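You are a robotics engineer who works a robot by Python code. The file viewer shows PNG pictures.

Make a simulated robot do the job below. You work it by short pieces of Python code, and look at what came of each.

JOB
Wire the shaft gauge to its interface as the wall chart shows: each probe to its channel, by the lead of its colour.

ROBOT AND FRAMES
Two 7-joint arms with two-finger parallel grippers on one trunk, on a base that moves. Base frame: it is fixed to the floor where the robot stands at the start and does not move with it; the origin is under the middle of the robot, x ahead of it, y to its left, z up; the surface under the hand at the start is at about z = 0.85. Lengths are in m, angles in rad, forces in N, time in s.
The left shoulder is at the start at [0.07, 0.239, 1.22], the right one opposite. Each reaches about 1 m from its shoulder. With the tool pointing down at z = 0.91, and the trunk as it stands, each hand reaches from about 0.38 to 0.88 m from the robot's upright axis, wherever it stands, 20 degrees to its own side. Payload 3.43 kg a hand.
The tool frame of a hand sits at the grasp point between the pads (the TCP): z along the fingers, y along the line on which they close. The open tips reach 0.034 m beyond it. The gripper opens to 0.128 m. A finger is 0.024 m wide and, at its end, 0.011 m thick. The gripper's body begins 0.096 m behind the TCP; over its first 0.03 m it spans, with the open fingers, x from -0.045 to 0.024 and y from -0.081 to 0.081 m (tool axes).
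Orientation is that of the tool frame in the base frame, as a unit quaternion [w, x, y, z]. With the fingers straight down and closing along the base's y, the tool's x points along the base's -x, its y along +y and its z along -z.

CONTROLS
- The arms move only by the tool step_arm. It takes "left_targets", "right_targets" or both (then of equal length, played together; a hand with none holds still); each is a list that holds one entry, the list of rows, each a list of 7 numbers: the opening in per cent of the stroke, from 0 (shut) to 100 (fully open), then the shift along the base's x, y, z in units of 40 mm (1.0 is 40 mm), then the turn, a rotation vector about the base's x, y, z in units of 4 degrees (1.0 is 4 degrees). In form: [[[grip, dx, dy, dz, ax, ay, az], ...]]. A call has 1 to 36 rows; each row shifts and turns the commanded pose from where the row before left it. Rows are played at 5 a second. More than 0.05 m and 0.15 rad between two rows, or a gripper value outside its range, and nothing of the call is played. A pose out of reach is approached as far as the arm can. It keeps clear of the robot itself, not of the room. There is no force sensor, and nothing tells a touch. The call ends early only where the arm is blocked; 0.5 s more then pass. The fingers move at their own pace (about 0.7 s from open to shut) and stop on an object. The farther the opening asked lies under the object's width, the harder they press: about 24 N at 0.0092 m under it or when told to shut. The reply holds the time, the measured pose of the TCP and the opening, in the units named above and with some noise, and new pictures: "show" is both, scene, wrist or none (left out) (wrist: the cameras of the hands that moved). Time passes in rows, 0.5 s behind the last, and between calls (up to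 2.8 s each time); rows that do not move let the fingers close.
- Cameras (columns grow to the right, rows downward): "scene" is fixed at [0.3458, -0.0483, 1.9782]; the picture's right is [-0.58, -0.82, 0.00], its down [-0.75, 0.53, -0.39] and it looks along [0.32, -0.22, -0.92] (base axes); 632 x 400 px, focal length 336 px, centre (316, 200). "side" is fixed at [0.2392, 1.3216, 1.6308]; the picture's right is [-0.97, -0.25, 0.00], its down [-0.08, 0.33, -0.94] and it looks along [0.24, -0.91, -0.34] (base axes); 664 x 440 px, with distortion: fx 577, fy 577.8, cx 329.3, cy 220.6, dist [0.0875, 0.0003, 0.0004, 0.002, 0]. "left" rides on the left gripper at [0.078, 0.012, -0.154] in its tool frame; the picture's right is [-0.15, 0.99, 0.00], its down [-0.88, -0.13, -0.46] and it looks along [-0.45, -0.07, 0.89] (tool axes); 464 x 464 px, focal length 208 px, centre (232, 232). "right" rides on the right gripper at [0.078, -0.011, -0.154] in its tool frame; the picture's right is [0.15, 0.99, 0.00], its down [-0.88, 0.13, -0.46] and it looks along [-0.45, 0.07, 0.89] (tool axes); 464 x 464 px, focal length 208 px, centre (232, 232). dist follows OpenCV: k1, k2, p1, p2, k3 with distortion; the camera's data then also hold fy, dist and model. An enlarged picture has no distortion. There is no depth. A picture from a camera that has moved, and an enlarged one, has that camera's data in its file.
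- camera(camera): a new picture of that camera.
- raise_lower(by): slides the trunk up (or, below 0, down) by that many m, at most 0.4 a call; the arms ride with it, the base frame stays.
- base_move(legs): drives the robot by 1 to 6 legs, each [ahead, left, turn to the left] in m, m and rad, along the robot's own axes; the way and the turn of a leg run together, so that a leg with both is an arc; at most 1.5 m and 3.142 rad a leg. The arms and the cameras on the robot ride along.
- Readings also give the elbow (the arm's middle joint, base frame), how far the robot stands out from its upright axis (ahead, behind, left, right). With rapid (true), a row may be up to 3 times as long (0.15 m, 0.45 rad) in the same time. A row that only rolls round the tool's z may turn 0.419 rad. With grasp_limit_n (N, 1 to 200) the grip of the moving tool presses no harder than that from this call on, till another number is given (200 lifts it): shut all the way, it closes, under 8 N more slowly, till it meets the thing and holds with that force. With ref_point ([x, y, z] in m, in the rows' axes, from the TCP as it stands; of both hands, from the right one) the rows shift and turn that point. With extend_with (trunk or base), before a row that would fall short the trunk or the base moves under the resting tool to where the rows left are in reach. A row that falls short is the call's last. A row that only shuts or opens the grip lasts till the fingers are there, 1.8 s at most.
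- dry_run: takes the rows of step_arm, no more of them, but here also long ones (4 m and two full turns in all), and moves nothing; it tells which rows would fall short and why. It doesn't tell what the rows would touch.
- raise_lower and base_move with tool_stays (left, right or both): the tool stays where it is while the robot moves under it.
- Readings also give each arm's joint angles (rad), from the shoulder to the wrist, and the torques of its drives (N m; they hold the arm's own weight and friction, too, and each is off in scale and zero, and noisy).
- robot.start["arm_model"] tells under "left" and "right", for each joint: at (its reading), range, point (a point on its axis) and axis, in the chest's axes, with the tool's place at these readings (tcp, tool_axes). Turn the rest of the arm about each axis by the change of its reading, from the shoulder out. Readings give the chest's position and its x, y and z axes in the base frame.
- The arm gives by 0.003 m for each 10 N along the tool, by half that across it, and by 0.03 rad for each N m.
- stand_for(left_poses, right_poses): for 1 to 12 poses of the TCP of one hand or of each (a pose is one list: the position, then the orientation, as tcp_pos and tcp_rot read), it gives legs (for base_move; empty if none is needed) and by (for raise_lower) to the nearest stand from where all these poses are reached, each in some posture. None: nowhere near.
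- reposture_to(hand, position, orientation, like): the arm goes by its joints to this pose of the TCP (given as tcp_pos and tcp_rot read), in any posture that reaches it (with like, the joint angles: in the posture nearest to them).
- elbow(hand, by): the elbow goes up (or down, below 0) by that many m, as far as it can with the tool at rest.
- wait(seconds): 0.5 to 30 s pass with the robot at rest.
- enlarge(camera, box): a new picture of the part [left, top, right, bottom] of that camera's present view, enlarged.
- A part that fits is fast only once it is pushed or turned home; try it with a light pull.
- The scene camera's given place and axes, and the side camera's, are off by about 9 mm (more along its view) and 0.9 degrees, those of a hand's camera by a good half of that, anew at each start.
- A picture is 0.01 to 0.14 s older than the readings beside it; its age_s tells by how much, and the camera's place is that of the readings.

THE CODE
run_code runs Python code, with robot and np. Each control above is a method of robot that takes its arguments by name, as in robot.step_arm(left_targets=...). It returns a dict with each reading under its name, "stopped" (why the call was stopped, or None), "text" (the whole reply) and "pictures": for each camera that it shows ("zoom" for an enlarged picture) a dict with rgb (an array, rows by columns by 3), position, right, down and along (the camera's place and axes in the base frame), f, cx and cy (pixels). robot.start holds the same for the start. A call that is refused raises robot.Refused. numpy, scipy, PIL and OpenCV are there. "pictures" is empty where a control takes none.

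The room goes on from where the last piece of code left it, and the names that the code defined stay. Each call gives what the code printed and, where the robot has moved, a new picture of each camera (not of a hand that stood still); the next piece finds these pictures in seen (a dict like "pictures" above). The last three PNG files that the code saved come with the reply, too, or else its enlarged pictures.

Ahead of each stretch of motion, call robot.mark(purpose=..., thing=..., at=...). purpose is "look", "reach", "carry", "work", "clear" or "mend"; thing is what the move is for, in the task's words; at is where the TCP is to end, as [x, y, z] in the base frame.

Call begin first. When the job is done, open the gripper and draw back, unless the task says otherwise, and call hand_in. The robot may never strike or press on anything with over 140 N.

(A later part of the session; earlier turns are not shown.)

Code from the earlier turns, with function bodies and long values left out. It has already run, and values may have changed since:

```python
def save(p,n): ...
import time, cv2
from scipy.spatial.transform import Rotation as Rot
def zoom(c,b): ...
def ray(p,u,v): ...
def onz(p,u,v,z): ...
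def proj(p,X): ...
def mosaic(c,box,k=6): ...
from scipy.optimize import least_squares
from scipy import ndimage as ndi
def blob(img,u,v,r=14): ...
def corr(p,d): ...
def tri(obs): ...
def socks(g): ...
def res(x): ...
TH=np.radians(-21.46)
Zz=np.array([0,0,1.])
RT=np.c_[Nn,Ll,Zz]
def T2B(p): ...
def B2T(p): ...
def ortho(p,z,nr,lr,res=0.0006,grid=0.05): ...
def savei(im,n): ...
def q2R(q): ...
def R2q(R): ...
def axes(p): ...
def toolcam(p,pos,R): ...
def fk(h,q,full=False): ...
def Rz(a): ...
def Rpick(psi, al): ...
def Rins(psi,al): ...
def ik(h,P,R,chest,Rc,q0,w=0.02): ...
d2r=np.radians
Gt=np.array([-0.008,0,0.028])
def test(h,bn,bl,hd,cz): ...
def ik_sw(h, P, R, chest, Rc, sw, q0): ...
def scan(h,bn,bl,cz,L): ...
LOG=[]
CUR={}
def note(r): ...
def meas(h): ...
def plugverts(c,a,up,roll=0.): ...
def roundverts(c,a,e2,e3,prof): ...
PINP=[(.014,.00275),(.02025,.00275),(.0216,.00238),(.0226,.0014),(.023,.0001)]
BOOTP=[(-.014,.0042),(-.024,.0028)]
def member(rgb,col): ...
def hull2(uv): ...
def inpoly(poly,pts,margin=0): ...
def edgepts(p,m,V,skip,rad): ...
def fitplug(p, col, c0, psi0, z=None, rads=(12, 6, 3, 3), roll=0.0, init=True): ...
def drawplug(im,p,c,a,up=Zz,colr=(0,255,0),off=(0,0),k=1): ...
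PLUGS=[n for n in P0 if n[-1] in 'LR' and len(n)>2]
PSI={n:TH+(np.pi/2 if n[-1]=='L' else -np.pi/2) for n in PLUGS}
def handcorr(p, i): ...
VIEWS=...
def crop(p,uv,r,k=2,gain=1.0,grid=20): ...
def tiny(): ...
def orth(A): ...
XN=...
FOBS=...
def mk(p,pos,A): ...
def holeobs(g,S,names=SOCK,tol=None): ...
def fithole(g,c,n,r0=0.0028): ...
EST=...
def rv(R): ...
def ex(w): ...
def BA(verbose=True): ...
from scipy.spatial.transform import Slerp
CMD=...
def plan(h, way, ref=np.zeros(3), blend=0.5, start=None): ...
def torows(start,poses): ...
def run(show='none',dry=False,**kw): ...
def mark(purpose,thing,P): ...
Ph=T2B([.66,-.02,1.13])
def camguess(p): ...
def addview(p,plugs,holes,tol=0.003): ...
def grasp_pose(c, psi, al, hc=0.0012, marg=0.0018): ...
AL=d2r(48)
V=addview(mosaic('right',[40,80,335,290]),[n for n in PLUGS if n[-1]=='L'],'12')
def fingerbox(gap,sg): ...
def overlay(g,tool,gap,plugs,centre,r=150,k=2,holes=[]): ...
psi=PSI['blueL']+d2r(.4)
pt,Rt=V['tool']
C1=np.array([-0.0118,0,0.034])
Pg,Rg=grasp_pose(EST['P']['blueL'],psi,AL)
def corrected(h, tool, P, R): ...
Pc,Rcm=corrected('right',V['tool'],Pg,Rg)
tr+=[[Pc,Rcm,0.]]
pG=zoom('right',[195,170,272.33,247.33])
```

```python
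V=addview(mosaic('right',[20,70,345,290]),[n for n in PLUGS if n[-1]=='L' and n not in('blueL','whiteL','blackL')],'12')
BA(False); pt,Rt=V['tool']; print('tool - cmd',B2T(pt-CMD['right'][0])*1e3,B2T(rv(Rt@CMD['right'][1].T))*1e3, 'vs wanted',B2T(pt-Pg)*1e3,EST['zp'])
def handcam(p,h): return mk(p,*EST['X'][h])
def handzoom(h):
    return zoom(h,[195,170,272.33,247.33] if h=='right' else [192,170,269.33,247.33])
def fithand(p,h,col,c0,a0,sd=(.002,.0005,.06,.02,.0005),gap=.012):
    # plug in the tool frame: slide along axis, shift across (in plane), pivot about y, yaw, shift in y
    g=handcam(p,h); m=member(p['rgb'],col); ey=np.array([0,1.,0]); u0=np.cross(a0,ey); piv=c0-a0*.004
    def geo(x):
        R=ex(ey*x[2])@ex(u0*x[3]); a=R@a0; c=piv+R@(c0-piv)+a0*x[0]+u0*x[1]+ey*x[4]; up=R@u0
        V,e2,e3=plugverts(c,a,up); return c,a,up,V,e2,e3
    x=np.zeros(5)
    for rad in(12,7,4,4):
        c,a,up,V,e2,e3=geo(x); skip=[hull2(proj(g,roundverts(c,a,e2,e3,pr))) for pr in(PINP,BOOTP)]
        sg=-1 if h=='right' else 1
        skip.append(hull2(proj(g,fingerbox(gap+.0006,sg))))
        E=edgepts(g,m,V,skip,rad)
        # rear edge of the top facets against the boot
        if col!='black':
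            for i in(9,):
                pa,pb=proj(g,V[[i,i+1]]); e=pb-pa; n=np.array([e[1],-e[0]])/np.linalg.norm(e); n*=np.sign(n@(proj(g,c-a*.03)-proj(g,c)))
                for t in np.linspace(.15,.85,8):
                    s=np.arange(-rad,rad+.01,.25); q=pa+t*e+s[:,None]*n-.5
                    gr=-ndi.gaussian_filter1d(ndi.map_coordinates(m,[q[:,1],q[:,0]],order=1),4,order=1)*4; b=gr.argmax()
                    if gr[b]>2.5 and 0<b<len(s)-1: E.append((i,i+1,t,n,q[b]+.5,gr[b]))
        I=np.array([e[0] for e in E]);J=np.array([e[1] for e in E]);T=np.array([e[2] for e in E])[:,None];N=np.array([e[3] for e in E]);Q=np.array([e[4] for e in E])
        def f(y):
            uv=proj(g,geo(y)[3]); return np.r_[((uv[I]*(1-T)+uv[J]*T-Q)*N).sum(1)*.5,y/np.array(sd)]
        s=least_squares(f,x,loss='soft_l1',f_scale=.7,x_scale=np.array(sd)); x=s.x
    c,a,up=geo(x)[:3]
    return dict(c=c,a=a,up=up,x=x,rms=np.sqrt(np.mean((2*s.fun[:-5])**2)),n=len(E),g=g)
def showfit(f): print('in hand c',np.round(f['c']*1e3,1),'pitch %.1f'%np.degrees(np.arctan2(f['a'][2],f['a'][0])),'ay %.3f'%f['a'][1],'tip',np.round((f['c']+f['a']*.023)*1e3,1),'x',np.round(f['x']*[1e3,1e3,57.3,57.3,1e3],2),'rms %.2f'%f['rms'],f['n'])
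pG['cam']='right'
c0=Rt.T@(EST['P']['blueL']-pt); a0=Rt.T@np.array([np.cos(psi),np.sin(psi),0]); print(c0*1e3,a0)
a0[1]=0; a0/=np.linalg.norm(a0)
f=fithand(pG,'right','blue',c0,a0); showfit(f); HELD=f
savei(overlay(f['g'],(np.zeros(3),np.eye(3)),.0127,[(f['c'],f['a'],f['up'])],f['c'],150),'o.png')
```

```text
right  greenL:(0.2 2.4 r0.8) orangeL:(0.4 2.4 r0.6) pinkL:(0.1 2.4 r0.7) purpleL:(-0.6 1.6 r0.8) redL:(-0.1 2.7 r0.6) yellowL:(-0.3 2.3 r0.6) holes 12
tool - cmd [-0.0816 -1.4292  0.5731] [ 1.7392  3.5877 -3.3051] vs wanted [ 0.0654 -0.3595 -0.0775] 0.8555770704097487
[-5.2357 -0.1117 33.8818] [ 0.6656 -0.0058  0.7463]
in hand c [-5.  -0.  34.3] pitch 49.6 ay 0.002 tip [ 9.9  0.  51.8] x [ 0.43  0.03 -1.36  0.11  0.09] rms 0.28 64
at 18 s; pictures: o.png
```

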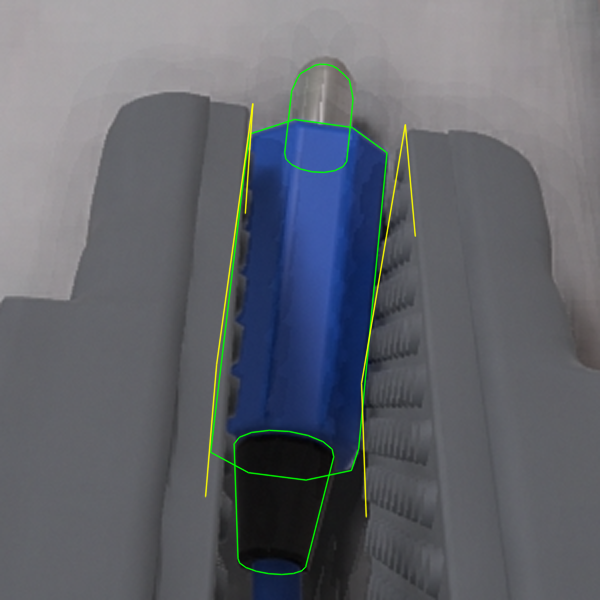

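```python
PLEN=0.0277; TIP=0.0235
PINP=[(.014,.00275),(TIP-.00275,.00275),(TIP-.0014,.00238),(TIP-.0004,.0014),(TIP,.0001)]
f=fithand(pG,'right','blue',c0,a0,sd=(.002,.0005,.02,.02,.0005)); showfit(f); HELD=f
def ins_R(a,psi):
    R=Rins(psi,np.arctan2(a[2],a[0])); w=np.cross(R@a,-Zz); return ex(w)@R
def clear_report(h,tr):
    # lowest points of gripper body, camera and wrist along a path
    pts={'body':np.array([[x,y,-.096] for x in(-.045,.024) for y in(-.075,.075)]),'cam':np.array([[.078+dx,0,-.154+dz] for dx in(-.02,.025) for dz in(-.02,.01)]),'tip':np.array([[x,0,.034] for x in(-.012,.012)])}
    for i,(p,R,g) in enumerate(tr):
        if i%3==2 or i==len(tr)-1:
            s='%2d'%i
            for k,W in pts.items():
                Q=(p+W@R.T)@RT; s+=' %s low %s nmax %.3f'%(k,np.round(Q[Q[:,2].argmin()],3),Q[:,0].max())
            print(s)
def carry_path(h,sock,psi,hover=0.010,lift=0.05,apex=0.045,via=None):
    tip=HELD['c']+HELD['a']*TIP; P,R,_=CMD[h]; t0=P+R@tip; Ri=ins_R(HELD['a'],psi); S=EST['S'][sock]
    sl=Slerp([0,1],Rot.from_matrix([R,Ri])); top=S+[0,0,apex]
    way=[dict(P=t0+[0,0,.015],v=.1),dict(P=t0+(top-t0)*[.08,.08,0]+[0,0,lift+.02],R=sl(.15).as_matrix())]
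    if via is not None: way+=[dict(P=T2B(v[:3]),R=sl(v[3]).as_matrix()) for v in via]
    way+=[dict(P=top,R=sl(.93).as_matrix()),dict(P=S+[0,0,hover],R=Ri,v=.09)]
    return plan(h,way,ref=tip)
tr=carry_path('right','5',0.,via=[(.755,.09,.95,.55)]); clear_report('right',tr)
r=run(right=tr,dry=True)
if 'every row' in r['text']:
    mark('carry','blue lead, plug to channel 5',tr[-1][0]); r=run(right=tr)
    pH=handzoom('right'); save(pH,'o.png')
```

```text
in hand c [-5.  -0.  34.2] pitch 48.3 ay -0.000 tip [10.3 -0.  51.3] x [ 0.39 -0.01  0.01 -0.01  0.09] rms 0.26 64
 2 body low [0.647 0.079 0.955] nmax 0.796 cam low [0.71  0.125 1.066] nmax 0.711 tip low [0.718 0.198 0.889] nmax 0.718
 5 body low [0.677 0.04  1.014] nmax 0.813 cam low [0.701 0.122 1.12 ] nmax 0.701 tip low [0.737 0.158 0.936] nmax 0.737
 8 body low [ 0.705 -0.009  1.048] nmax 0.815 cam low [0.685 0.095 1.133] nmax 0.685 tip low [0.757 0.102 0.956] nmax 0.757
11 body low [ 0.67  -0.002  1.061] nmax 0.800 cam low [0.628 0.095 1.115] nmax 0.664 tip low [0.757 0.074 0.964] nmax 0.776
14 body low [ 0.681 -0.032  1.05 ] nmax 0.774 cam low [0.609 0.06  1.07 ] nmax 0.646 tip low [0.773 0.042 0.957] nmax 0.793
17 body low [ 0.687 -0.051  1.021] nmax 0.745 cam low [0.598 0.027 1.01 ] nmax 0.632 tip low [0.782 0.024 0.931] nmax 0.800
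19 body low [ 0.686 -0.051  1.006] nmax 0.737 cam low [0.595 0.024 0.989] nmax 0.628 tip low [0.781 0.024 0.917] nmax 0.799
20 rows: every row is in reach
t 22.5 right rows 20 at [0.7671 0.0241 0.9505] err mm [-0.4  0.3  0.3] mrad [-1.5  4.3 -2.3] gap 0.0117 q [ 1.74  0.08 -2.03  1.81 -2.26  1.3  -1.17] elbow [ 0.61 -0.28  1.28] chest 1.2223
at 22 s; pictures: scene, right, side, o.png
```

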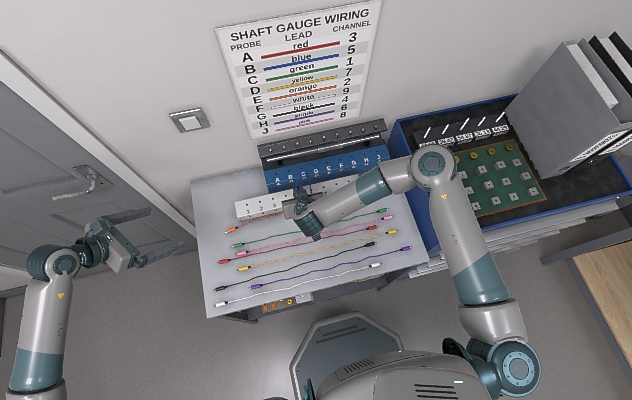

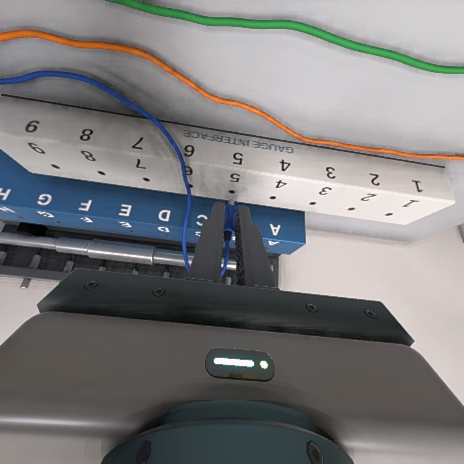

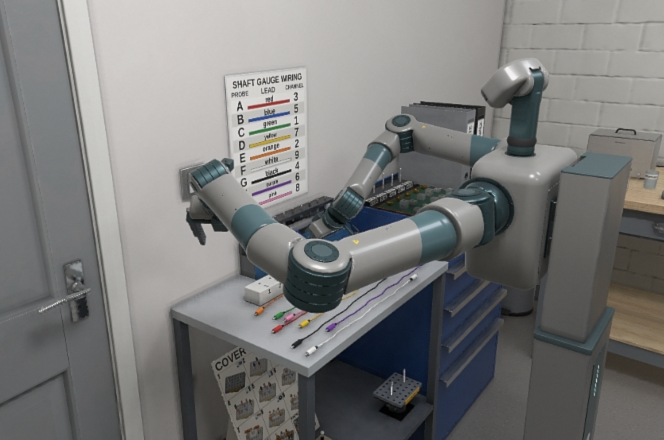

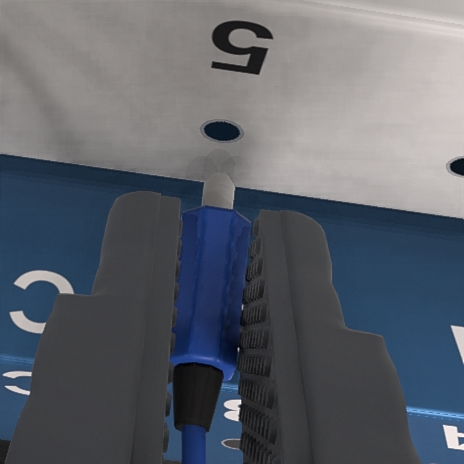

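```python
def locate(h,names,box=None,tol=.004,keep=False,k=6):
    # true tool pose from the socket holes in the hand camera
    p0=robot.camera(camera=h)['pictures'][h]; p0['cam']=h; g0=camguess(p0)
    uv=np.array([proj(g0,EST['S'][n]) for n in names]); ok=(uv[:,0]>8)&(uv[:,0]<456)&(uv[:,1]>8)&(uv[:,1]<330); uv=uv[ok]
    if box is None: box=[max(0,int(uv[:,0].min()-14)),max(0,int(uv[:,1].min()-14)),min(464,int(uv[:,0].max()+14)),min(464,int(uv[:,1].max()+14))]
    p=mosaic(h,box,k); g=camguess(p); X=EST['X'][h]; R0=axes(g)@X[1].T; p0_=g['position']-R0@X[0]
    def cam(x):
        R=ex(x[3:])@R0; return mk(p,p0_+x[:3]+R@X[0],R@X[1]),p0_+x[:3],R
    x=np.zeros(6)
    for it in range(2):
        ho=holeobs(cam(x)[0],EST['S'],names,tol if it==0 else .0015); ns=list(ho)
        if not ns: print('no holes'); return None
        W=np.array([EST['S'][n] for n in ns]); U=np.array([ho[n][0] for n in ns])
        s=least_squares(lambda x:np.r_[((proj(cam(x)[0],W)-U)/.4).ravel(),x[:3]/.001,x[3:]/.0015],x,loss='soft_l1',x_scale=.001); x=s.x
    c,pt,Rt=cam(x); e=proj(c,W)-U
    print('holes',''.join(ns),'px %.2f'%np.sqrt((e**2).mean()),'max %.1f'%np.abs(e).max(),'shift',np.round(B2T(x[:3])*1e3,1),np.round(B2T(x[3:])*1e3,1),'tool-cmd',np.round(B2T(pt-CMD[h][0])*1e3,1))
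    V=dict(cam=h,p=p,g=c,rd=dict(CUR),obs={n:(ho[n][0],.4) for n in ns},tool=(pt,Rt))
    if keep: VIEWS.append(V)
    return V
def tipoff(V,sock,f):
    pt,Rt=V['tool']; d=B2T(pt+Rt@(f['c']+f['a']*TIP)-EST['S'][sock]); ax=B2T(Rt@f['a'])
    print('tip - socket (n,l,z) mm',np.round(d*1e3,2),'lean deg',np.round(np.degrees(ax[:2]),1)); return d
f2=fithand(pH,'right','blue',HELD['c'],HELD['a']); showfit(f2)
V=locate('right','123456789',keep=True); d=tipoff(V,'5',f2)
savei(overlay(V['g'],V['tool'],.0127,[(V['tool'][0]+V['tool'][1]@f2['c'],V['tool'][1]@f2['a'],V['tool'][1]@f2['up'])],EST['S']['5']+[0,0,.008],110,2,holes=[EST['S']['5']]),'o.png')
save(zoom('left',[225,0,385,160]),'l.png')
```

```text
in hand c [-5.2  0.2 34.3] pitch 51.7 ay 0.024 tip [ 9.1  0.8 52.4] x [-0.03  0.04 -3.43  1.38  0.15] rms 0.77 65
holes 12345789 px 0.13 max 0.4 shift [-1.2  0.2 -0.1] [0.3 0.1 0.1] tool-cmd [-1.6  0.4  0.3]
tip - socket (n,l,z) mm [-0.16  1.04 10.24] lean deg [3.2 1.3]
at 22 s; pictures: o.png, l.png
```

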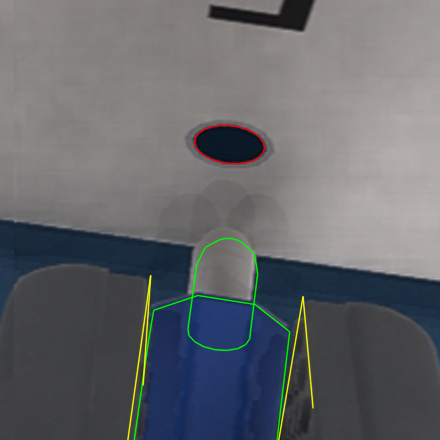

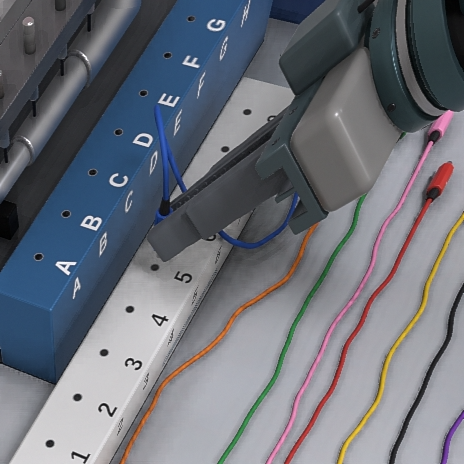

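```python
d=tipoff(V,'5',HELD)
def shift(h,d): return CMD[h][0]+T2B(d)
P1=shift('right',[-d[0],-d[1],-d[2]+.003]); P2=P1+[0,0,-.003-.0096]; P3=P2+T2B([.0006,0,-.002])
mark('work','blue lead, press plug into channel 5',P3)
r=run(right=plan('right',[dict(P=P1,v=.03),dict(P=P2,v=.025),dict(P=P3,v=.015)],blend=.2))
print(r['right_joint torques'],LOG[-2]['right_joint torques'])
pI=handzoom('right'); V=locate('right','123456789'); d=tipoff(V,'5',HELD); savei(np.hstack([pH['rgb'],pI['rgb']]),'o.png')
```

```text
tip - socket (n,l,z) mm [-1.85  0.24 10.16] lean deg [-0.3 -0.1]
t 23.9 right rows 6 at [0.7692 0.0234 0.9342] err mm [-0.7 -0.2  5.8] mrad [-0.8 -9.2 -3.3] gap 0.0117 q [ 1.7   0.07 -2.05  1.79 -2.3   1.3  -1.15] elbow [ 0.61 -0.28  1.27] chest 1.2227
[20.44, -0.22, 6.13, -0.68, 0.33, -0.76, 0.16] [25.83, 0.35, 8.73, -0.76, -0.85, 0.48, 0.24]
holes 1234789 px 0.10 max 0.2 shift [-1.5  0.5 -0.5] [ 0.   0.1 -1.1] tool-cmd [-2.2  0.2  5.5]
tip - socket (n,l,z) mm [ 0.5  -0.23 -6.11] lean deg [ 0.4 -0.1]
at 24 s; pictures: scene, right, side, o.png
```

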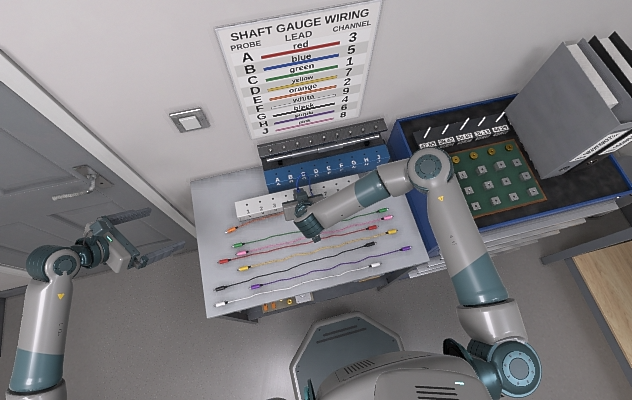

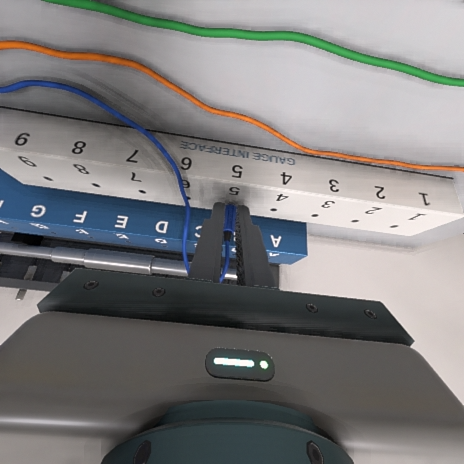

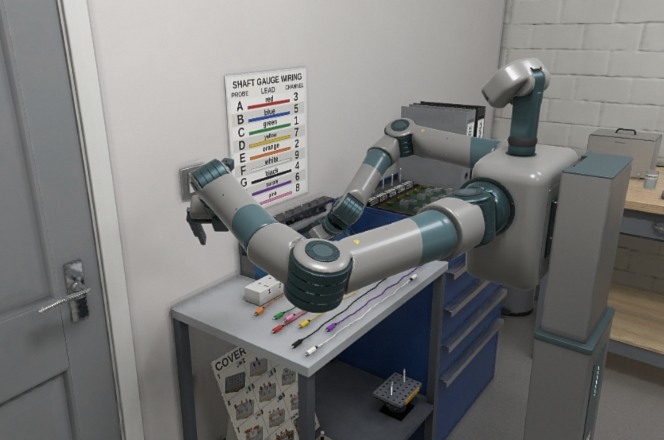

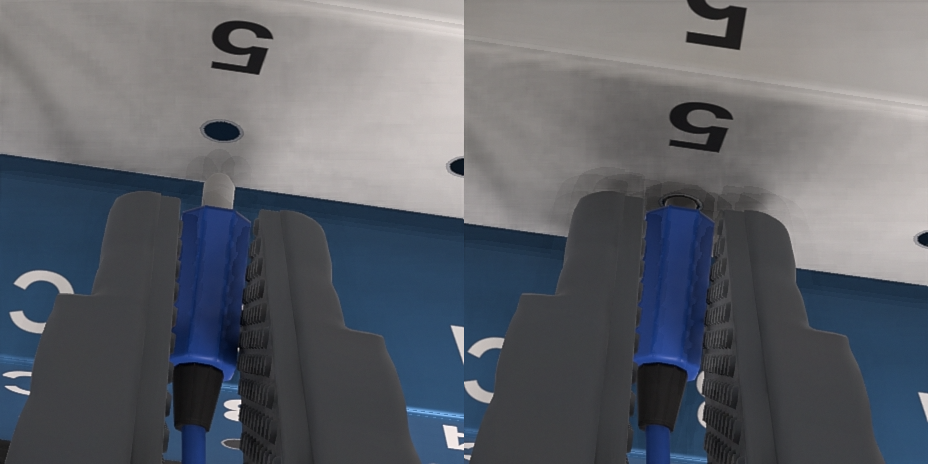

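```python
def wrench(h,rd,ref):
    q=np.array(rd[h+'_joint angles']); Rc=Rz(rd['robot x, y, heading'][2]); p,R,pts,axs=fk(h,q,True)
    tip=p+R@(HELD['c']+HELD['a']*.014); J=np.cross(axs,tip-pts); dt=np.array(rd[h+'_joint torques'])-np.array(ref[h+'_joint torques'])
    w=np.array([.3,.3,.6,.6,2,2,2]); F=np.linalg.lstsq(J*w[:,None],dt*w,rcond=None)[0]
    return np.round(B2T(Rc@F),1)
RD0=LOG[-2]; print('push',wrench('right',CUR,RD0))
r=run(right=plan('right',[dict(P=shift('right',[.0006,0,-.004]),v=.012)],blend=.1))
print('push',wrench('right',CUR,RD0),r['right_joint torques'])
pI2=handzoom('right'); V=locate('right','123456789'); d=tipoff(V,'5',HELD); savei(np.hstack([pI['rgb'],pI2['rgb']]),'o.png')
```

```text
push [  2.5   2.2 -10.9]
t 24.7 right rows 3 at [0.7697 0.0234 0.9307] err mm [-0.8 -0.2  6.3] mrad [-1.3 -6.6 -3. ] gap 0.0117 q [ 1.7   0.07 -2.05  1.79 -2.31  1.29 -1.15] elbow [ 0.61 -0.28  1.27] chest 1.2226
push [ 3.1  2.  -9.8] [20.86, -0.27, 6.21, -0.74, -0.03, -0.54, 0.26]
holes 1234789 px 0.13 max 0.3 shift [-1.3  0.3 -0.8] [ 0.1  0.1 -0.3] tool-cmd [-2.7  0.3  5.4]
tip - socket (n,l,z) mm [  0.51  -0.18 -10.21] lean deg [ 0.2 -0.1]
at 25 s; pictures: scene, right, side, o.png
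```

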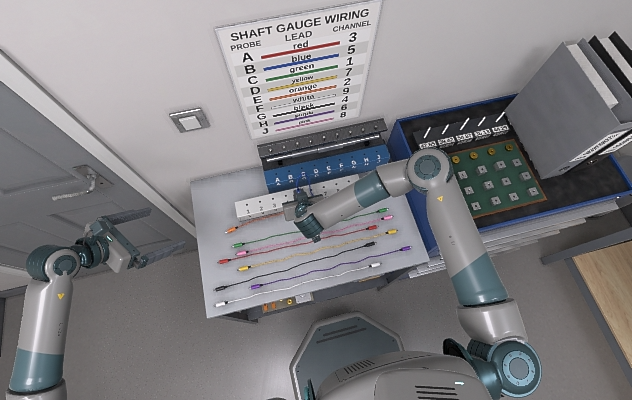

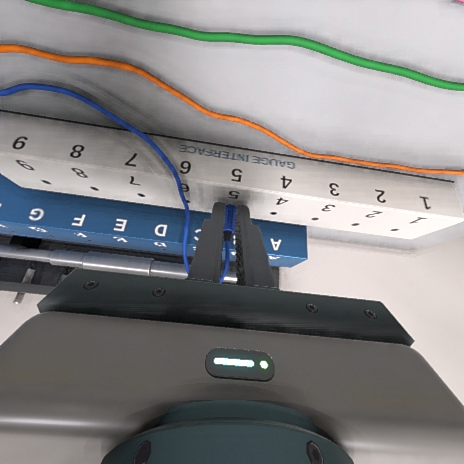

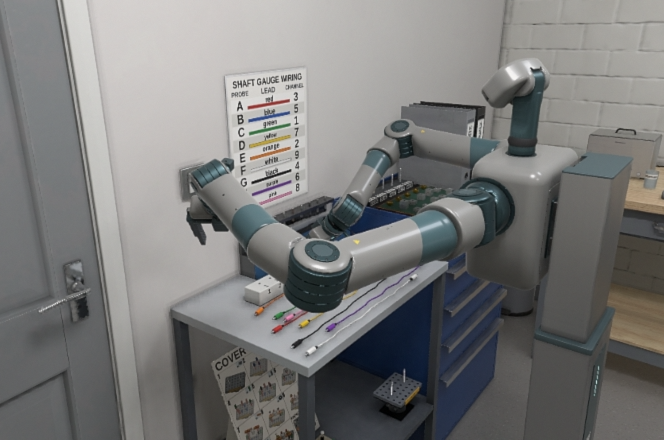

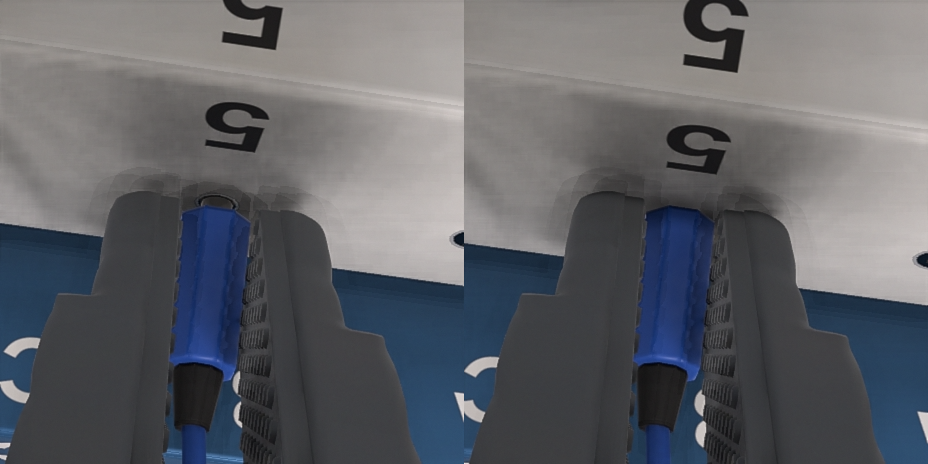

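```python
r=run(right=plan('right',[dict(P=shift('right',[.0003,0,-.002]),v=.012)],blend=.05))
print('push',wrench('right',CUR,RD0),r['right_joint torques'])
pI3=handzoom('right'); V=locate('right','1234789'); d=tipoff(V,'5',HELD); savei(np.hstack([pI2['rgb'],pI3['rgb']])[100:450],'o.png')
```

```text
t 25.3 right rows 2 at [0.7696 0.0235 0.9306] err mm [-1.2 -0.1  8.2] mrad [-0.5 -7.2 -5.2] gap 0.0117 q [ 1.7   0.07 -2.05  1.79 -2.31  1.29 -1.15] elbow [ 0.61 -0.28  1.26] chest 1.2227
push [  3.2   2.2 -14.1] [18.35, -0.46, 4.79, -0.22, 0.62, -0.91, 0.23]
holes 1234789 px 0.12 max 0.3 shift [-2.3 -0.1 -0.9] [-1.4  0.1  0. ] tool-cmd [-3.1  0.3  7.4]
tip - socket (n,l,z) mm [  0.53  -0.15 -10.23] lean deg [ 0.4 -0.1]
at 25 s; pictures: scene, side, o.png
```

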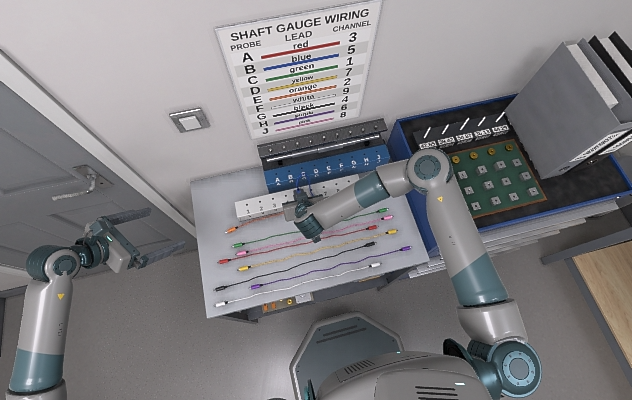

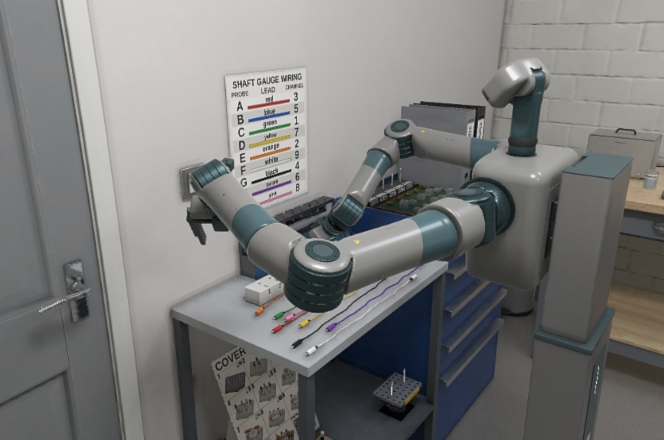

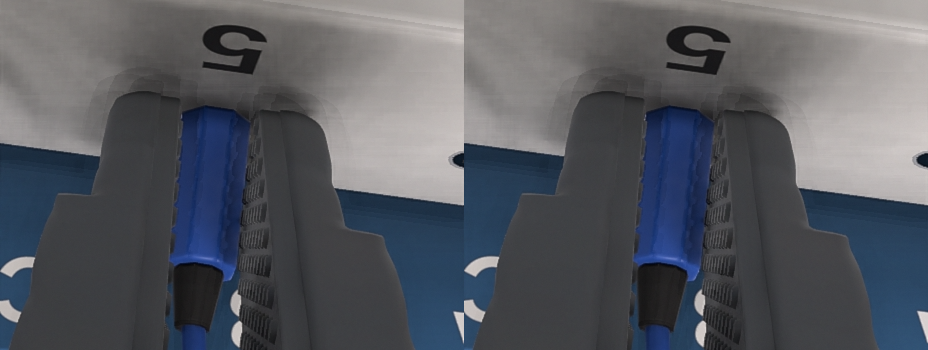

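```python
mark('work','blue lead, light pull on plug in channel 5',shift('right',[-.0018,0,.0086]))
r=run(right=plan('right',[dict(P=shift('right',[-.0018,0,.0086]),v=.025)],blend=.1))
print('push',wrench('right',CUR,RD0),r['right_joint torques'])
pI4=handzoom('right'); V=locate('right','1234789'); d=tipoff(V,'5',HELD); savei(np.hstack([pI3['rgb'],pI4['rgb']])[100:450],'o.png')
```

```text
t 26.2 right rows 3 at [0.77   0.0235 0.9308] err mm [ 1.  -0.1 -0.2] mrad [-2.1  1.5 -5.1] gap 0.0117 q [ 1.7   0.07 -2.05  1.79 -2.3   1.29 -1.16] elbow [ 0.61 -0.28  1.26] chest 1.2216
push [-2.9  0.9  1.7] [26.82, 0.18, 9.68, 0.45, -0.65, 0.06, 0.16]
holes 1234789 px 0.14 max 0.4 shift [-1.4 -0.1 -0.5] [-0.2  0.1 -0.6] tool-cmd [-0.9  0.4 -1. ]
tip - socket (n,l,z) mm [  0.5   -0.11 -10.2 ] lean deg [-0.2 -0.1]
at 26 s; pictures: scene, side, o.png
```

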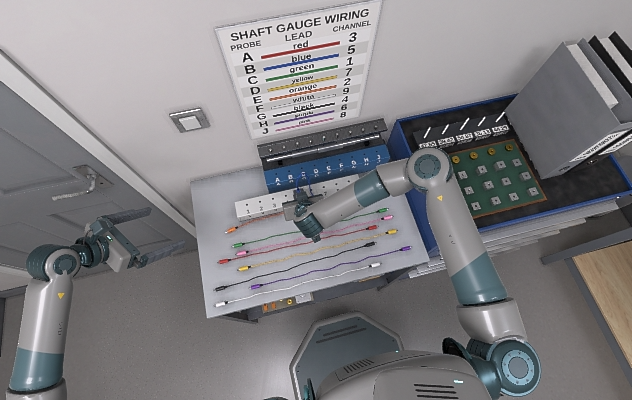

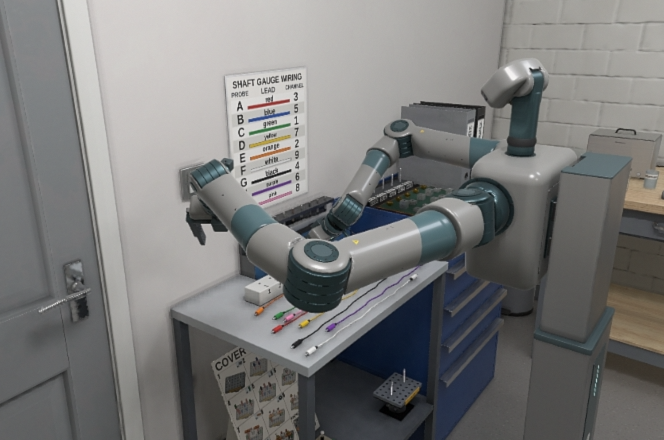

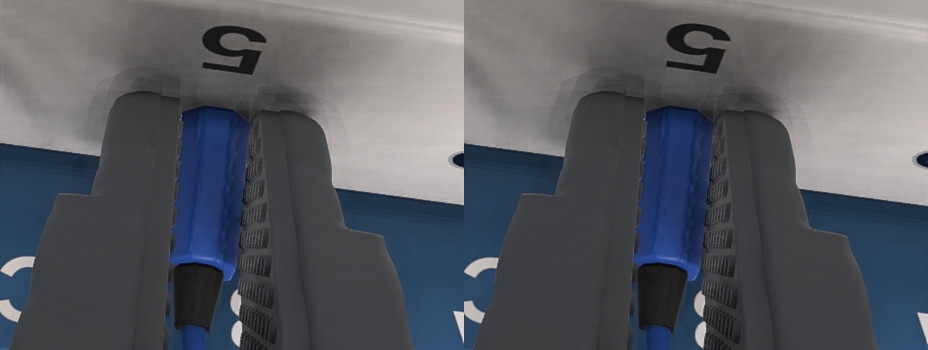

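```python
HELD5=dict(HELD)
g=handcam(pG,'right')
def onplane(g,uv,nrm,d):
    r_=ray(g,*uv); o=g['position']; return o+r_*(d-o@nrm)/(r_@nrm)
for uv in[(180,198),(160,194),(118,198),(104,235),(91,295),(57,294),(32,345),(10,463),(260,211),(280,211),(322,222),(343,329),(383,335),(413,463)]:
    print(uv,np.round(onplane(g,uv,np.array([1.,0,0]),.0115)*1e3,1))
V9=VIEWS[9]['g']
a=ortho(V9,EST['g'][2],(0.70,0.83),(.17,.31),0.00025,0.01); b=ortho(V9,EST['zp'],(0.70,0.83),(.17,.31),0.00025,0.01)
savei(np.hstack([a,b]),'o.png')
for n in PLUGS: print(n,B2T(EST['P'][n]),end='; ')
```

```text
(180, 198) [11.5 -6.7 34.7]
(160, 194) [ 11.5 -10.1  35.3]
(118, 198) [ 11.5 -16.7  30.7]
(104, 235) [ 11.5 -17.7  13.9]
(91, 295) [ 11.5 -17.7  -8.2]
(57, 294) [ 11.5 -22.1  -9.3]
(32, 345) [ 11.5 -23.4 -25. ]
(10, 463) [ 11.5 -22.1 -52. ]
(260, 211) [11.5  6.6 33.7]
(280, 211) [11.5 10.1 35.1]
(322, 222) [11.5 17.  32.5]
(343, 329) [11.5 16.7 -8.5]
(383, 335) [11.5 22.2 -8.7]
(413, 463) [ 11.5  21.6 -41.9]
blackL [0.5426 0.3481 0.8556]; blackR [ 0.5626 -0.1732  0.8555]; blueL [0.7121 0.2085 0.8556]; blueR [ 0.7515 -0.3085  0.8557]; greenL [0.6721 0.2673 0.8554]; greenR [ 0.6699 -0.2544  0.8557]; orangeL [0.7314 0.2801 0.8556]; orangeR [ 0.7331 -0.2257  0.8555]; pinkL [0.6417 0.2597 0.8555]; pinkR [ 0.6397 -0.2621  0.8555]; purpleL [0.5203 0.2347 0.8556]; purpleR [ 0.5183 -0.2869  0.8557]; redL [0.629  0.3228 0.8556]; redR [ 0.6178 -0.1987  0.8556]; whiteL [0.4943 0.3532 0.8556]; whiteR [ 0.491  -0.168   0.8556]; yellowL [0.5887 0.2619 0.8556]; yellowR [ 0.5867 -0.2598  0.8555];
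at 26 s; pictures: o.png
```

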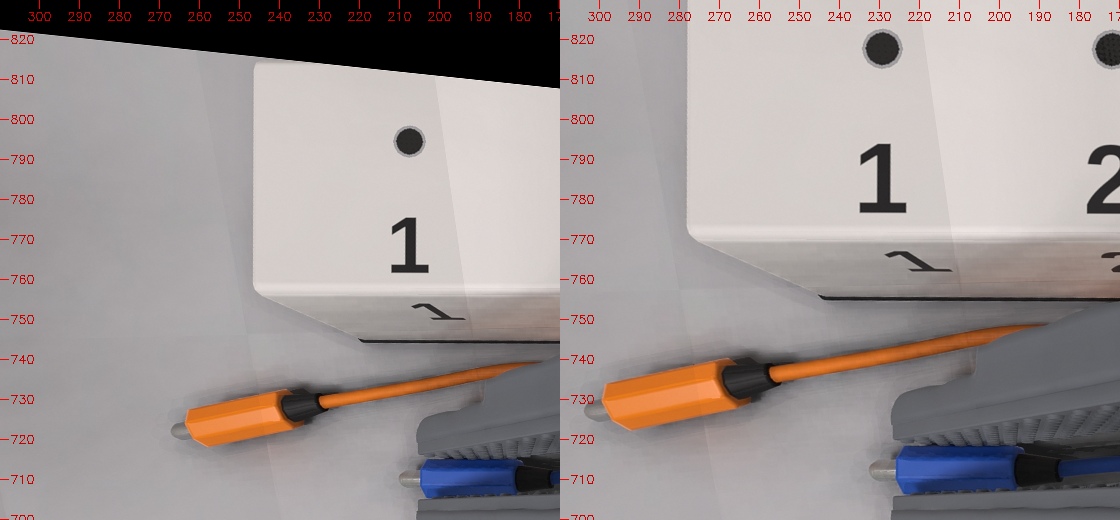

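```python
def grid(xs,ys,zs): return np.array([[x,y,z] for x in xs for y in ys for z in zs])
def fingerpts(g):
    A=[grid(np.linspace(-.012,.012,5),[s*g/2,s*(g/2+.0055),s*(g/2+.011)],np.linspace(.034,-.008,15)) for s in(-1,1)]
    B=[grid(np.linspace(-.012,.012,3),[s*g/2,s*(g/2+.017)],np.linspace(-.008,-.096,30)) for s in(-1,1)]
    return np.vstack(A+B)
BODY=np.vstack([grid(np.linspace(-.045,.024,5),np.linspace(-.075,.075,16),[-.096,-.11,-.126]),grid([-.045,0,.045],[-.045,0,.045],[-.14,-.16,-.18]),grid([-.055,0,.055],[-.06,0,.06],[-.19,-.236,-.28]),grid([.06,.1],[-.03,0,.03],[-.145,-.18])])
ZW=EST['g'][2]; ZB=EST['g'][7]; ZT=EST['zp']-.006
BOXES={'white':([.7555,-.1995,ZT],[.815,.247,ZW]),'blue':([.835,-.321,ZT],[.89,.125,ZB]),'rail':([.904,-.325,ZT],[.96,.127,1.015]),'cab':([.47,-.9,0],[.96,-.368,.957]),'wall':([.955,-1,0],[1.2,1,2])}
def boxdist(Q,b):
    lo,hi=map(np.array,b); d=np.maximum(lo-Q,Q-hi); return (np.linalg.norm(np.maximum(d,0),axis=1)+np.minimum(d.max(1),0)).min()
def clearance(P,R,g):
    F=(P+fingerpts(g)@R.T)@RT; Bd=(P+BODY@R.T)@RT
    return {k:(round(boxdist(F,b)*1e3,1),round(boxdist(Bd,b)*1e3)) for k,b in BOXES.items() if min(boxdist(F,b),boxdist(Bd,b))<.04}
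c=EST['P']['orangeL']; a=np.array([np.cos(PSI['orangeL']),np.sin(PSI['orangeL']),0])
for al in(36,42,48):
    for hd in(102,94,88,82):
        Pg,Rg=grasp_pose(c,TH+d2r(hd),d2r(al))
        s1=0.014-.0018-0.024*np.cos(d2r(al)); ss=np.array([max(-.014,s1-.011*np.tan(d2r(al))),s1+.024*np.cos(d2r(al))])
        y=np.array([(c+a*s-Pg)@Rg[:,1] for s in ss]); g=np.ptp(y)+.0125+.005; Pg=Pg+Rg[:,1]*y.mean()
        print(al,hd,'gap %.1f'%(g*1e3),'off %.1f'%(y.mean()*1e3),clearance(Pg,Rg,g))
```

```text
36 102 gap 17.5 off -0.0 {'white': (np.float64(0.1), 42)}
36 94 gap 21.1 off 0.1 {'white': (np.float64(-2.3), 42)}
36 88 gap 23.8 off 0.2 {'white': (np.float64(-3.6), 42)}
36 82 gap 26.5 off 0.3 {'white': (np.float64(-1.6), 42)}
42 102 gap 17.5 off -0.0 {'white': (np.float64(-2.7), 31)}
42 94 gap 21.1 off 0.1 {'white': (np.float64(-4.9), 31), 'blue': (np.float64(96.5), 35)}
42 88 gap 23.8 off 0.2 {'white': (np.float64(-3.7), 31)}
42 82 gap 26.5 off 0.3 {'white': (np.float64(-1.4), 31)}
48 102 gap 17.5 off 0.0 {'white': (np.float64(-5.5), 19), 'blue': (np.float64(85.0), 29)}
48 94 gap 21.1 off 0.1 {'white': (np.float64(-6.6), 19), 'blue': (np.float64(89.6), 25)}
48 88 gap 23.8 off 0.2 {'white': (np.float64(-3.7), 19), 'blue': (np.float64(95.0), 35)}
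48 82 gap 26.5 off 0.3 {'white': (np.float64(-1.7), 19)}
at 26 s; pictures: none, as the robot has not moved
```

```python
for al in(28,30,32,34):
    for hd,g in((102,.018),(102,.02),(106,.02)):
        Pg,Rg=grasp_pose(c,TH+d2r(hd),d2r(al),marg=.0012); print(al,hd,g,clearance(Pg,Rg,g))
chest=np.array(CUR['chest position'])
for ps in(0,15,30):
  for sw in(70,90,110):
    R=Rins(d2r(ps),d2r(31)); q,e,m,el=ik_sw('right',EST['S']['2']+[0,0,.02]-R@Gt,R,chest,Rz(TH),d2r(sw),[1.3,.4,-1.5,1.6,-2.1,1.1,-1.3]); print(ps,sw,np.round(q,2),round(m,2),B2T(el))
```

```text
28 102 0.018 {'white': (np.float64(6.6), 56)}
28 102 0.02 {'white': (np.float64(6.8), 56)}
28 106 0.02 {'white': (np.float64(7.3), 56)}
30 102 0.018 {'white': (np.float64(5.1), 52)}
30 102 0.02 {'white': (np.float64(5.3), 52)}
30 106 0.02 {'white': (np.float64(6.1), 52)}
32 102 0.018 {'white': (np.float64(3.6), 49)}
32 102 0.02 {'white': (np.float64(3.8), 49)}
32 106 0.02 {'white': (np.float64(5.0), 49)}
34 102 0.018 {'white': (np.float64(2.1), 46)}
34 102 0.02 {'white': (np.float64(2.3), 46)}
34 106 0.02 {'white': (np.float64(4.3), 46)}
0 70 [ 1.12 -0.16 -1.55  1.5  -3.06  1.65 -1.58] -0.19 [ 0.5571 -0.1765  1.0404]
0 90 [ 1.33 -0.18 -1.8   1.5  -2.81  1.6  -1.32] 0.05 [ 0.583  -0.1681  1.1161]
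0 110 [ 1.53 -0.25 -2.03  1.5  -2.58  1.49 -1.09] 0.15 [ 0.5878 -0.1413  1.1918]
15 70 [ 1.1  -0.02 -1.53  1.65 -3.04  1.44 -1.74] -0.18 [ 0.5637 -0.2358  1.0318]
15 90 [ 1.33 -0.04 -1.79  1.65 -2.88  1.39 -1.46] -0.02 [ 0.5937 -0.228   1.1139]
15 110 [ 1.54 -0.11 -2.04  1.65 -2.73  1.3  -1.19] 0.13 [ 0.6026 -0.1982  1.196 ]
30 70 [ 1.09  0.11 -1.49  1.72 -2.97  1.18 -1.94] -0.1 [ 0.5634 -0.2899  1.0278]
30 90 [ 1.32  0.1  -1.77  1.72 -2.9   1.12 -1.63] -0.04 [ 0.596  -0.2846  1.1126]
30 110 [ 1.54  0.02 -2.04  1.72 -2.86  1.04 -1.31] 0.0 [ 0.6091 -0.2543  1.1974]
at 26 s; pictures: none, as the robot has not moved
```

```python
def release_way(h,g=.024,back=.06):
    P,R,_=CMD[h]
    return [dict(P=P+[0,0,-.0008],g=g,t=.35),dict(P=P-R[:,2]*back,v=.15)]
P,R,_=CMD['right']; mark('clear','blue lead, plug in channel 5',P-R[:,2]*.06)
CMD['right'][2]=0.012
r=run(right=plan('right',release_way('right'),blend=.3))
def topview(box=[190,125,420,305],k=4,name='top.png',res=.0008):
    global TOP
    TOP=camguess(mosaic('scene',box,k)); savei(ortho(TOP,EST['zp'],(0.45,0.95),(-.38,.41),res),name)
save(zoom('left',[225,0,385,160]),'l.png'); save(zoom('right',[20,40,330,290]),'r.png')
```

```text
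t 28.4 right rows 6 at [0.7286 0.0222 0.9755] err mm [-0.4 -1.4 -0.3] mrad [-2.1  2.3  5.9] gap 0.0241 q [ 1.78  0.08 -1.99  1.94 -2.23  1.38 -1.11] elbow [ 0.6  -0.28  1.3 ] chest 1.2219
at 28 s; pictures: scene, right, side, l.png, r.png
```

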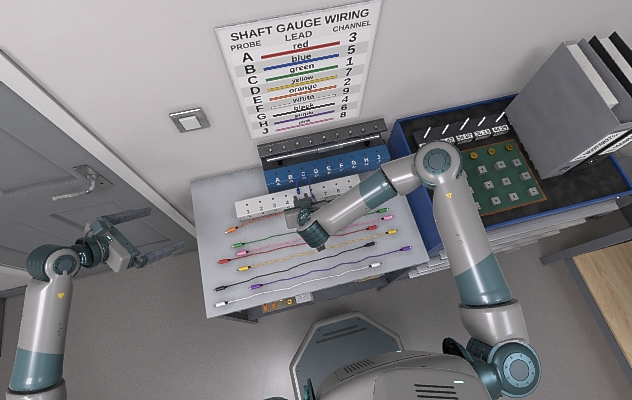

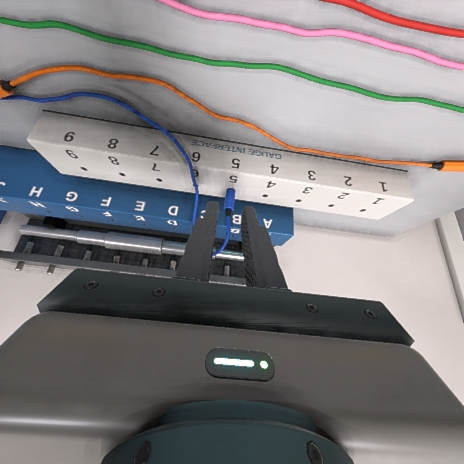

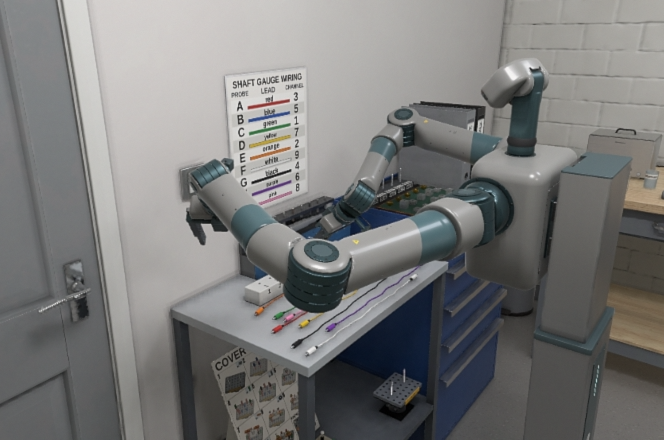

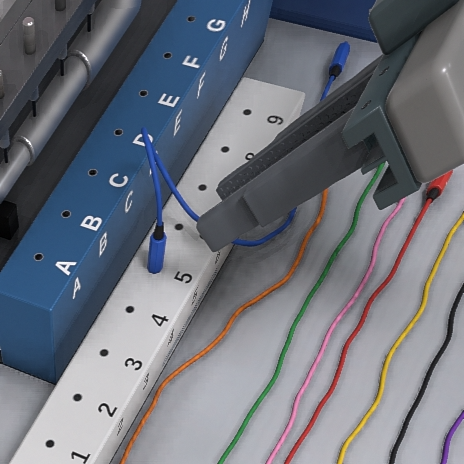

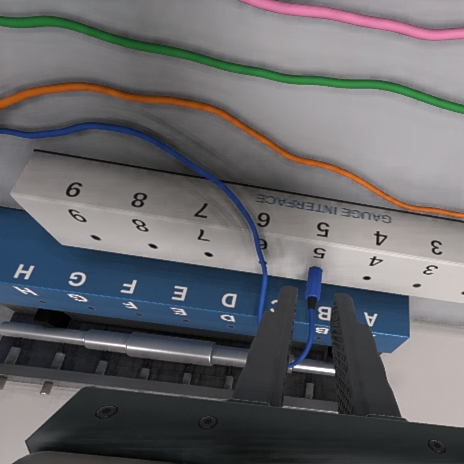

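```python
def zc(c,b):
    p=zoom(c,b); p['cam']=c; return camguess(p)
gl=zc('left',[225,0,385,160]); gr=zc('right',[20,40,330,290])
def dens(pl,n=12):
    pl=np.array(pl,float); return np.vstack([np.linspace(a,b,n,endpoint=False) for a,b in zip(pl[:-1],pl[1:])]+[pl[-1:]])
def match(gA,A,gB,B):
    B=dens(B)
    for a in A:
        best=None
        for b in B:
            X=tri([(gA,a),(gB,b)]); e=np.linalg.norm(proj(gB,X)-b)+np.linalg.norm(proj(gA,X)-a)
            if best is None or e<best[0]: best=(e,X)
        print(a,np.round(B2T(best[1]),3),round(best[0],1))
match(gr,[(312,308),(310,345),(303,364),(290,370)],gl,[(161,228),(160,195),(154,160),(143,130)])
match(gr,[(260,320),(265,290),(262,255),(250,220),(225,188),(190,162),(150,140),(110,127)],gl,[(143,130),(149,150),(165,185),(183,208),(198,223),(232,241),(255,245),(280,233),(295,212)])
topview()
```

```text
(312, 308) [0.793 0.023 0.932] 0.0
(310, 345) [0.799 0.025 0.962] 1.1
(303, 364) [0.807 0.022 0.976] 0.8
(290, 370) [0.817 0.012 0.98 ] 0.4
(260, 320) [ 0.819 -0.02   0.938] 0.1
(265, 290) [ 0.798 -0.018  0.919] 0.4
(262, 255) [ 0.775 -0.022  0.901] 0.8
(250, 220) [ 0.708 -0.022  0.923] 0.1
(225, 188) [ 0.714 -0.042  0.897] 0.1
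(190, 162) [ 0.752 -0.087  0.841] 0.3
(150, 140) [ 0.719 -0.098  0.863] 0.2
(110, 127) [ 0.823 -0.215  0.736] 0.0
at 28 s; pictures: top.png
```

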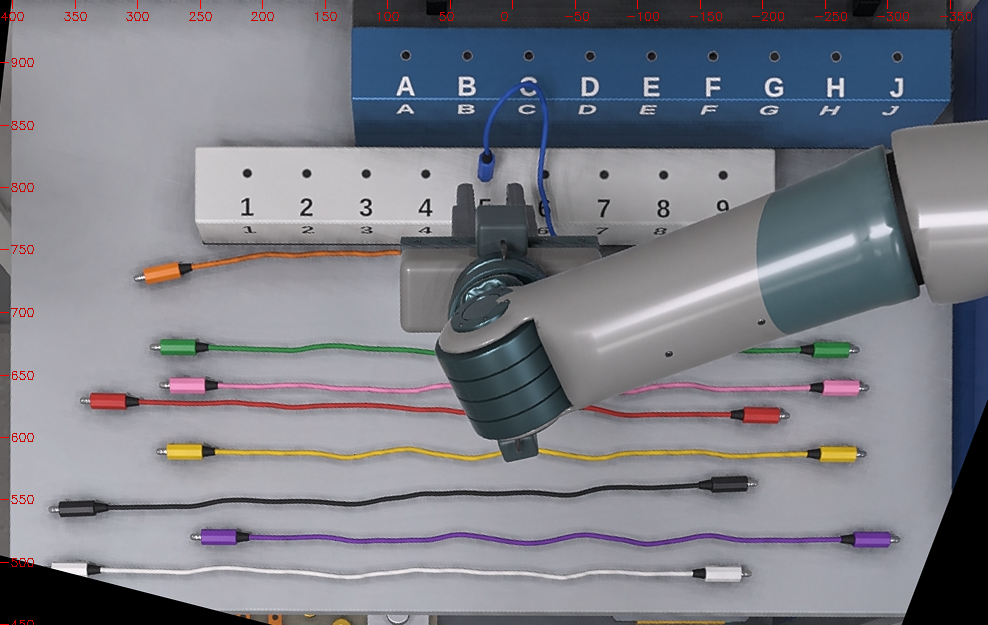

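```python
for n in PLUGS:
    fs=[]
    for vi in(0,2,3,4,6,8):
        V=VIEWS[vi]
        if n in V['obs']:
            f=fitplug(V['g'],n[:-1],EST['P'][n],PSI[n],init=False,rads=(5,4,4))
            if f: fs.append(f['psi'])
    if fs: PSI[n]=float(np.median(fs))
print({n:round(np.degrees(PSI[n]-TH),1) for n in PLUGS})
BIAS={'right':T2B([-.0001,-.0012,.0006]),'left':np.zeros(3)}
def reach_way(h,Pg,Rg,g,zmid=None,above=.045):
    P,R,_=CMD[h]; sl=Slerp([0,1],Rot.from_matrix([R,Rg])); top=Pg+[0,0,above]
    mid=(P+top)/2; mid[2]=max(mid[2],zmid or 0)
    return [dict(P=mid,R=sl(.55).as_matrix(),g=g,v=.22),dict(P=top,R=Rg,v=.22),dict(P=Pg+[0,0,.012],v=.12),dict(P=Pg,v=.05)]
PICK={}
def goto_plug(h,name,c,psi,al,g=.024,hd=None,hc=.0017,zmid=.99,marg=.0018,pre=[],above=.045,off=0.):
    Pg,Rg=grasp_pose(c,psi if hd is None else hd,al,hc=hc,marg=marg); Pg=Pg+Rg[:,1]*off
    PICK.update(h=h,name=name,c=c,psi=psi,al=al,hd=hd,marg=marg,g=g,off=off)
    print('clearance',clearance(Pg,Rg,g))
    st=None
    if pre:
        sv=CMD[h]; CMD[h]=[np.array(pre[-1]['P']),pre[-1].get('R',sv[1]),sv[2]]; way=pre+reach_way(h,Pg-BIAS[h],Rg,g,zmid,above); CMD[h]=sv
    else: way=reach_way(h,Pg-BIAS[h],Rg,g,zmid,above)
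    return plan(h,way,blend=.45),Pg
def checked(**kw):
    tr={h:kw[h] for h in('left','right') if h in kw}; n=max(len(v) for v in tr.values()); st=int(np.ceil(n/35.9))
    a={}
    for h in tr:
        v=list(tr[h])+[tr[h][-1]]*(n-len(tr[h])); a[h+'_targets']=[torows(CMD[h],v[::-1][::st][::-1])]
    t=robot.dry_run(**a)['text']
    if 'every row is in reach' not in t: raise RuntimeError(t)
tr,Pg=goto_plug('right','blackL',EST['P']['blackL'],PSI['blackL'],d2r(48))
checked(right=tr); mark('reach','black lead, left plug',Pg); r=run(right=tr)
save(handzoom('right'),'o.png')
```

```text
{'blackL': np.float64(92.2), 'blackR': np.float64(-87.9), 'blueL': np.float64(90.2), 'blueR': np.float64(-85.6), 'greenL': np.float64(89.8), 'greenR': np.float64(-90.2), 'orangeL': np.float64(102.0), 'orangeR': np.float64(-65.1), 'pinkL': np.float64(89.7), 'pinkR': np.float64(-90.2), 'purpleL': np.float64(89.8), 'purpleR': np.float64(-90.2), 'redL': np.float64(88.9), 'redR': np.float64(-91.1), 'whiteL': np.float64(89.6), 'whiteR': np.float64(-90.4), 'yellowL': np.float64(89.8), 'yellowR': np.float64(-90.2)}
clearance {}
t 32.8 right rows 20 at [0.5434 0.3275 0.8813] err mm [-0.  -0.5 -0.9] mrad [ 1.6 -0.   1.6] gap 0.0241 q [ 1.07 -0.13 -1.52  1.57 -2.13  0.84  0.08] elbow [ 0.55 -0.19  1.02] chest 1.2211
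at 33 s; pictures: scene, right, side, o.png
```

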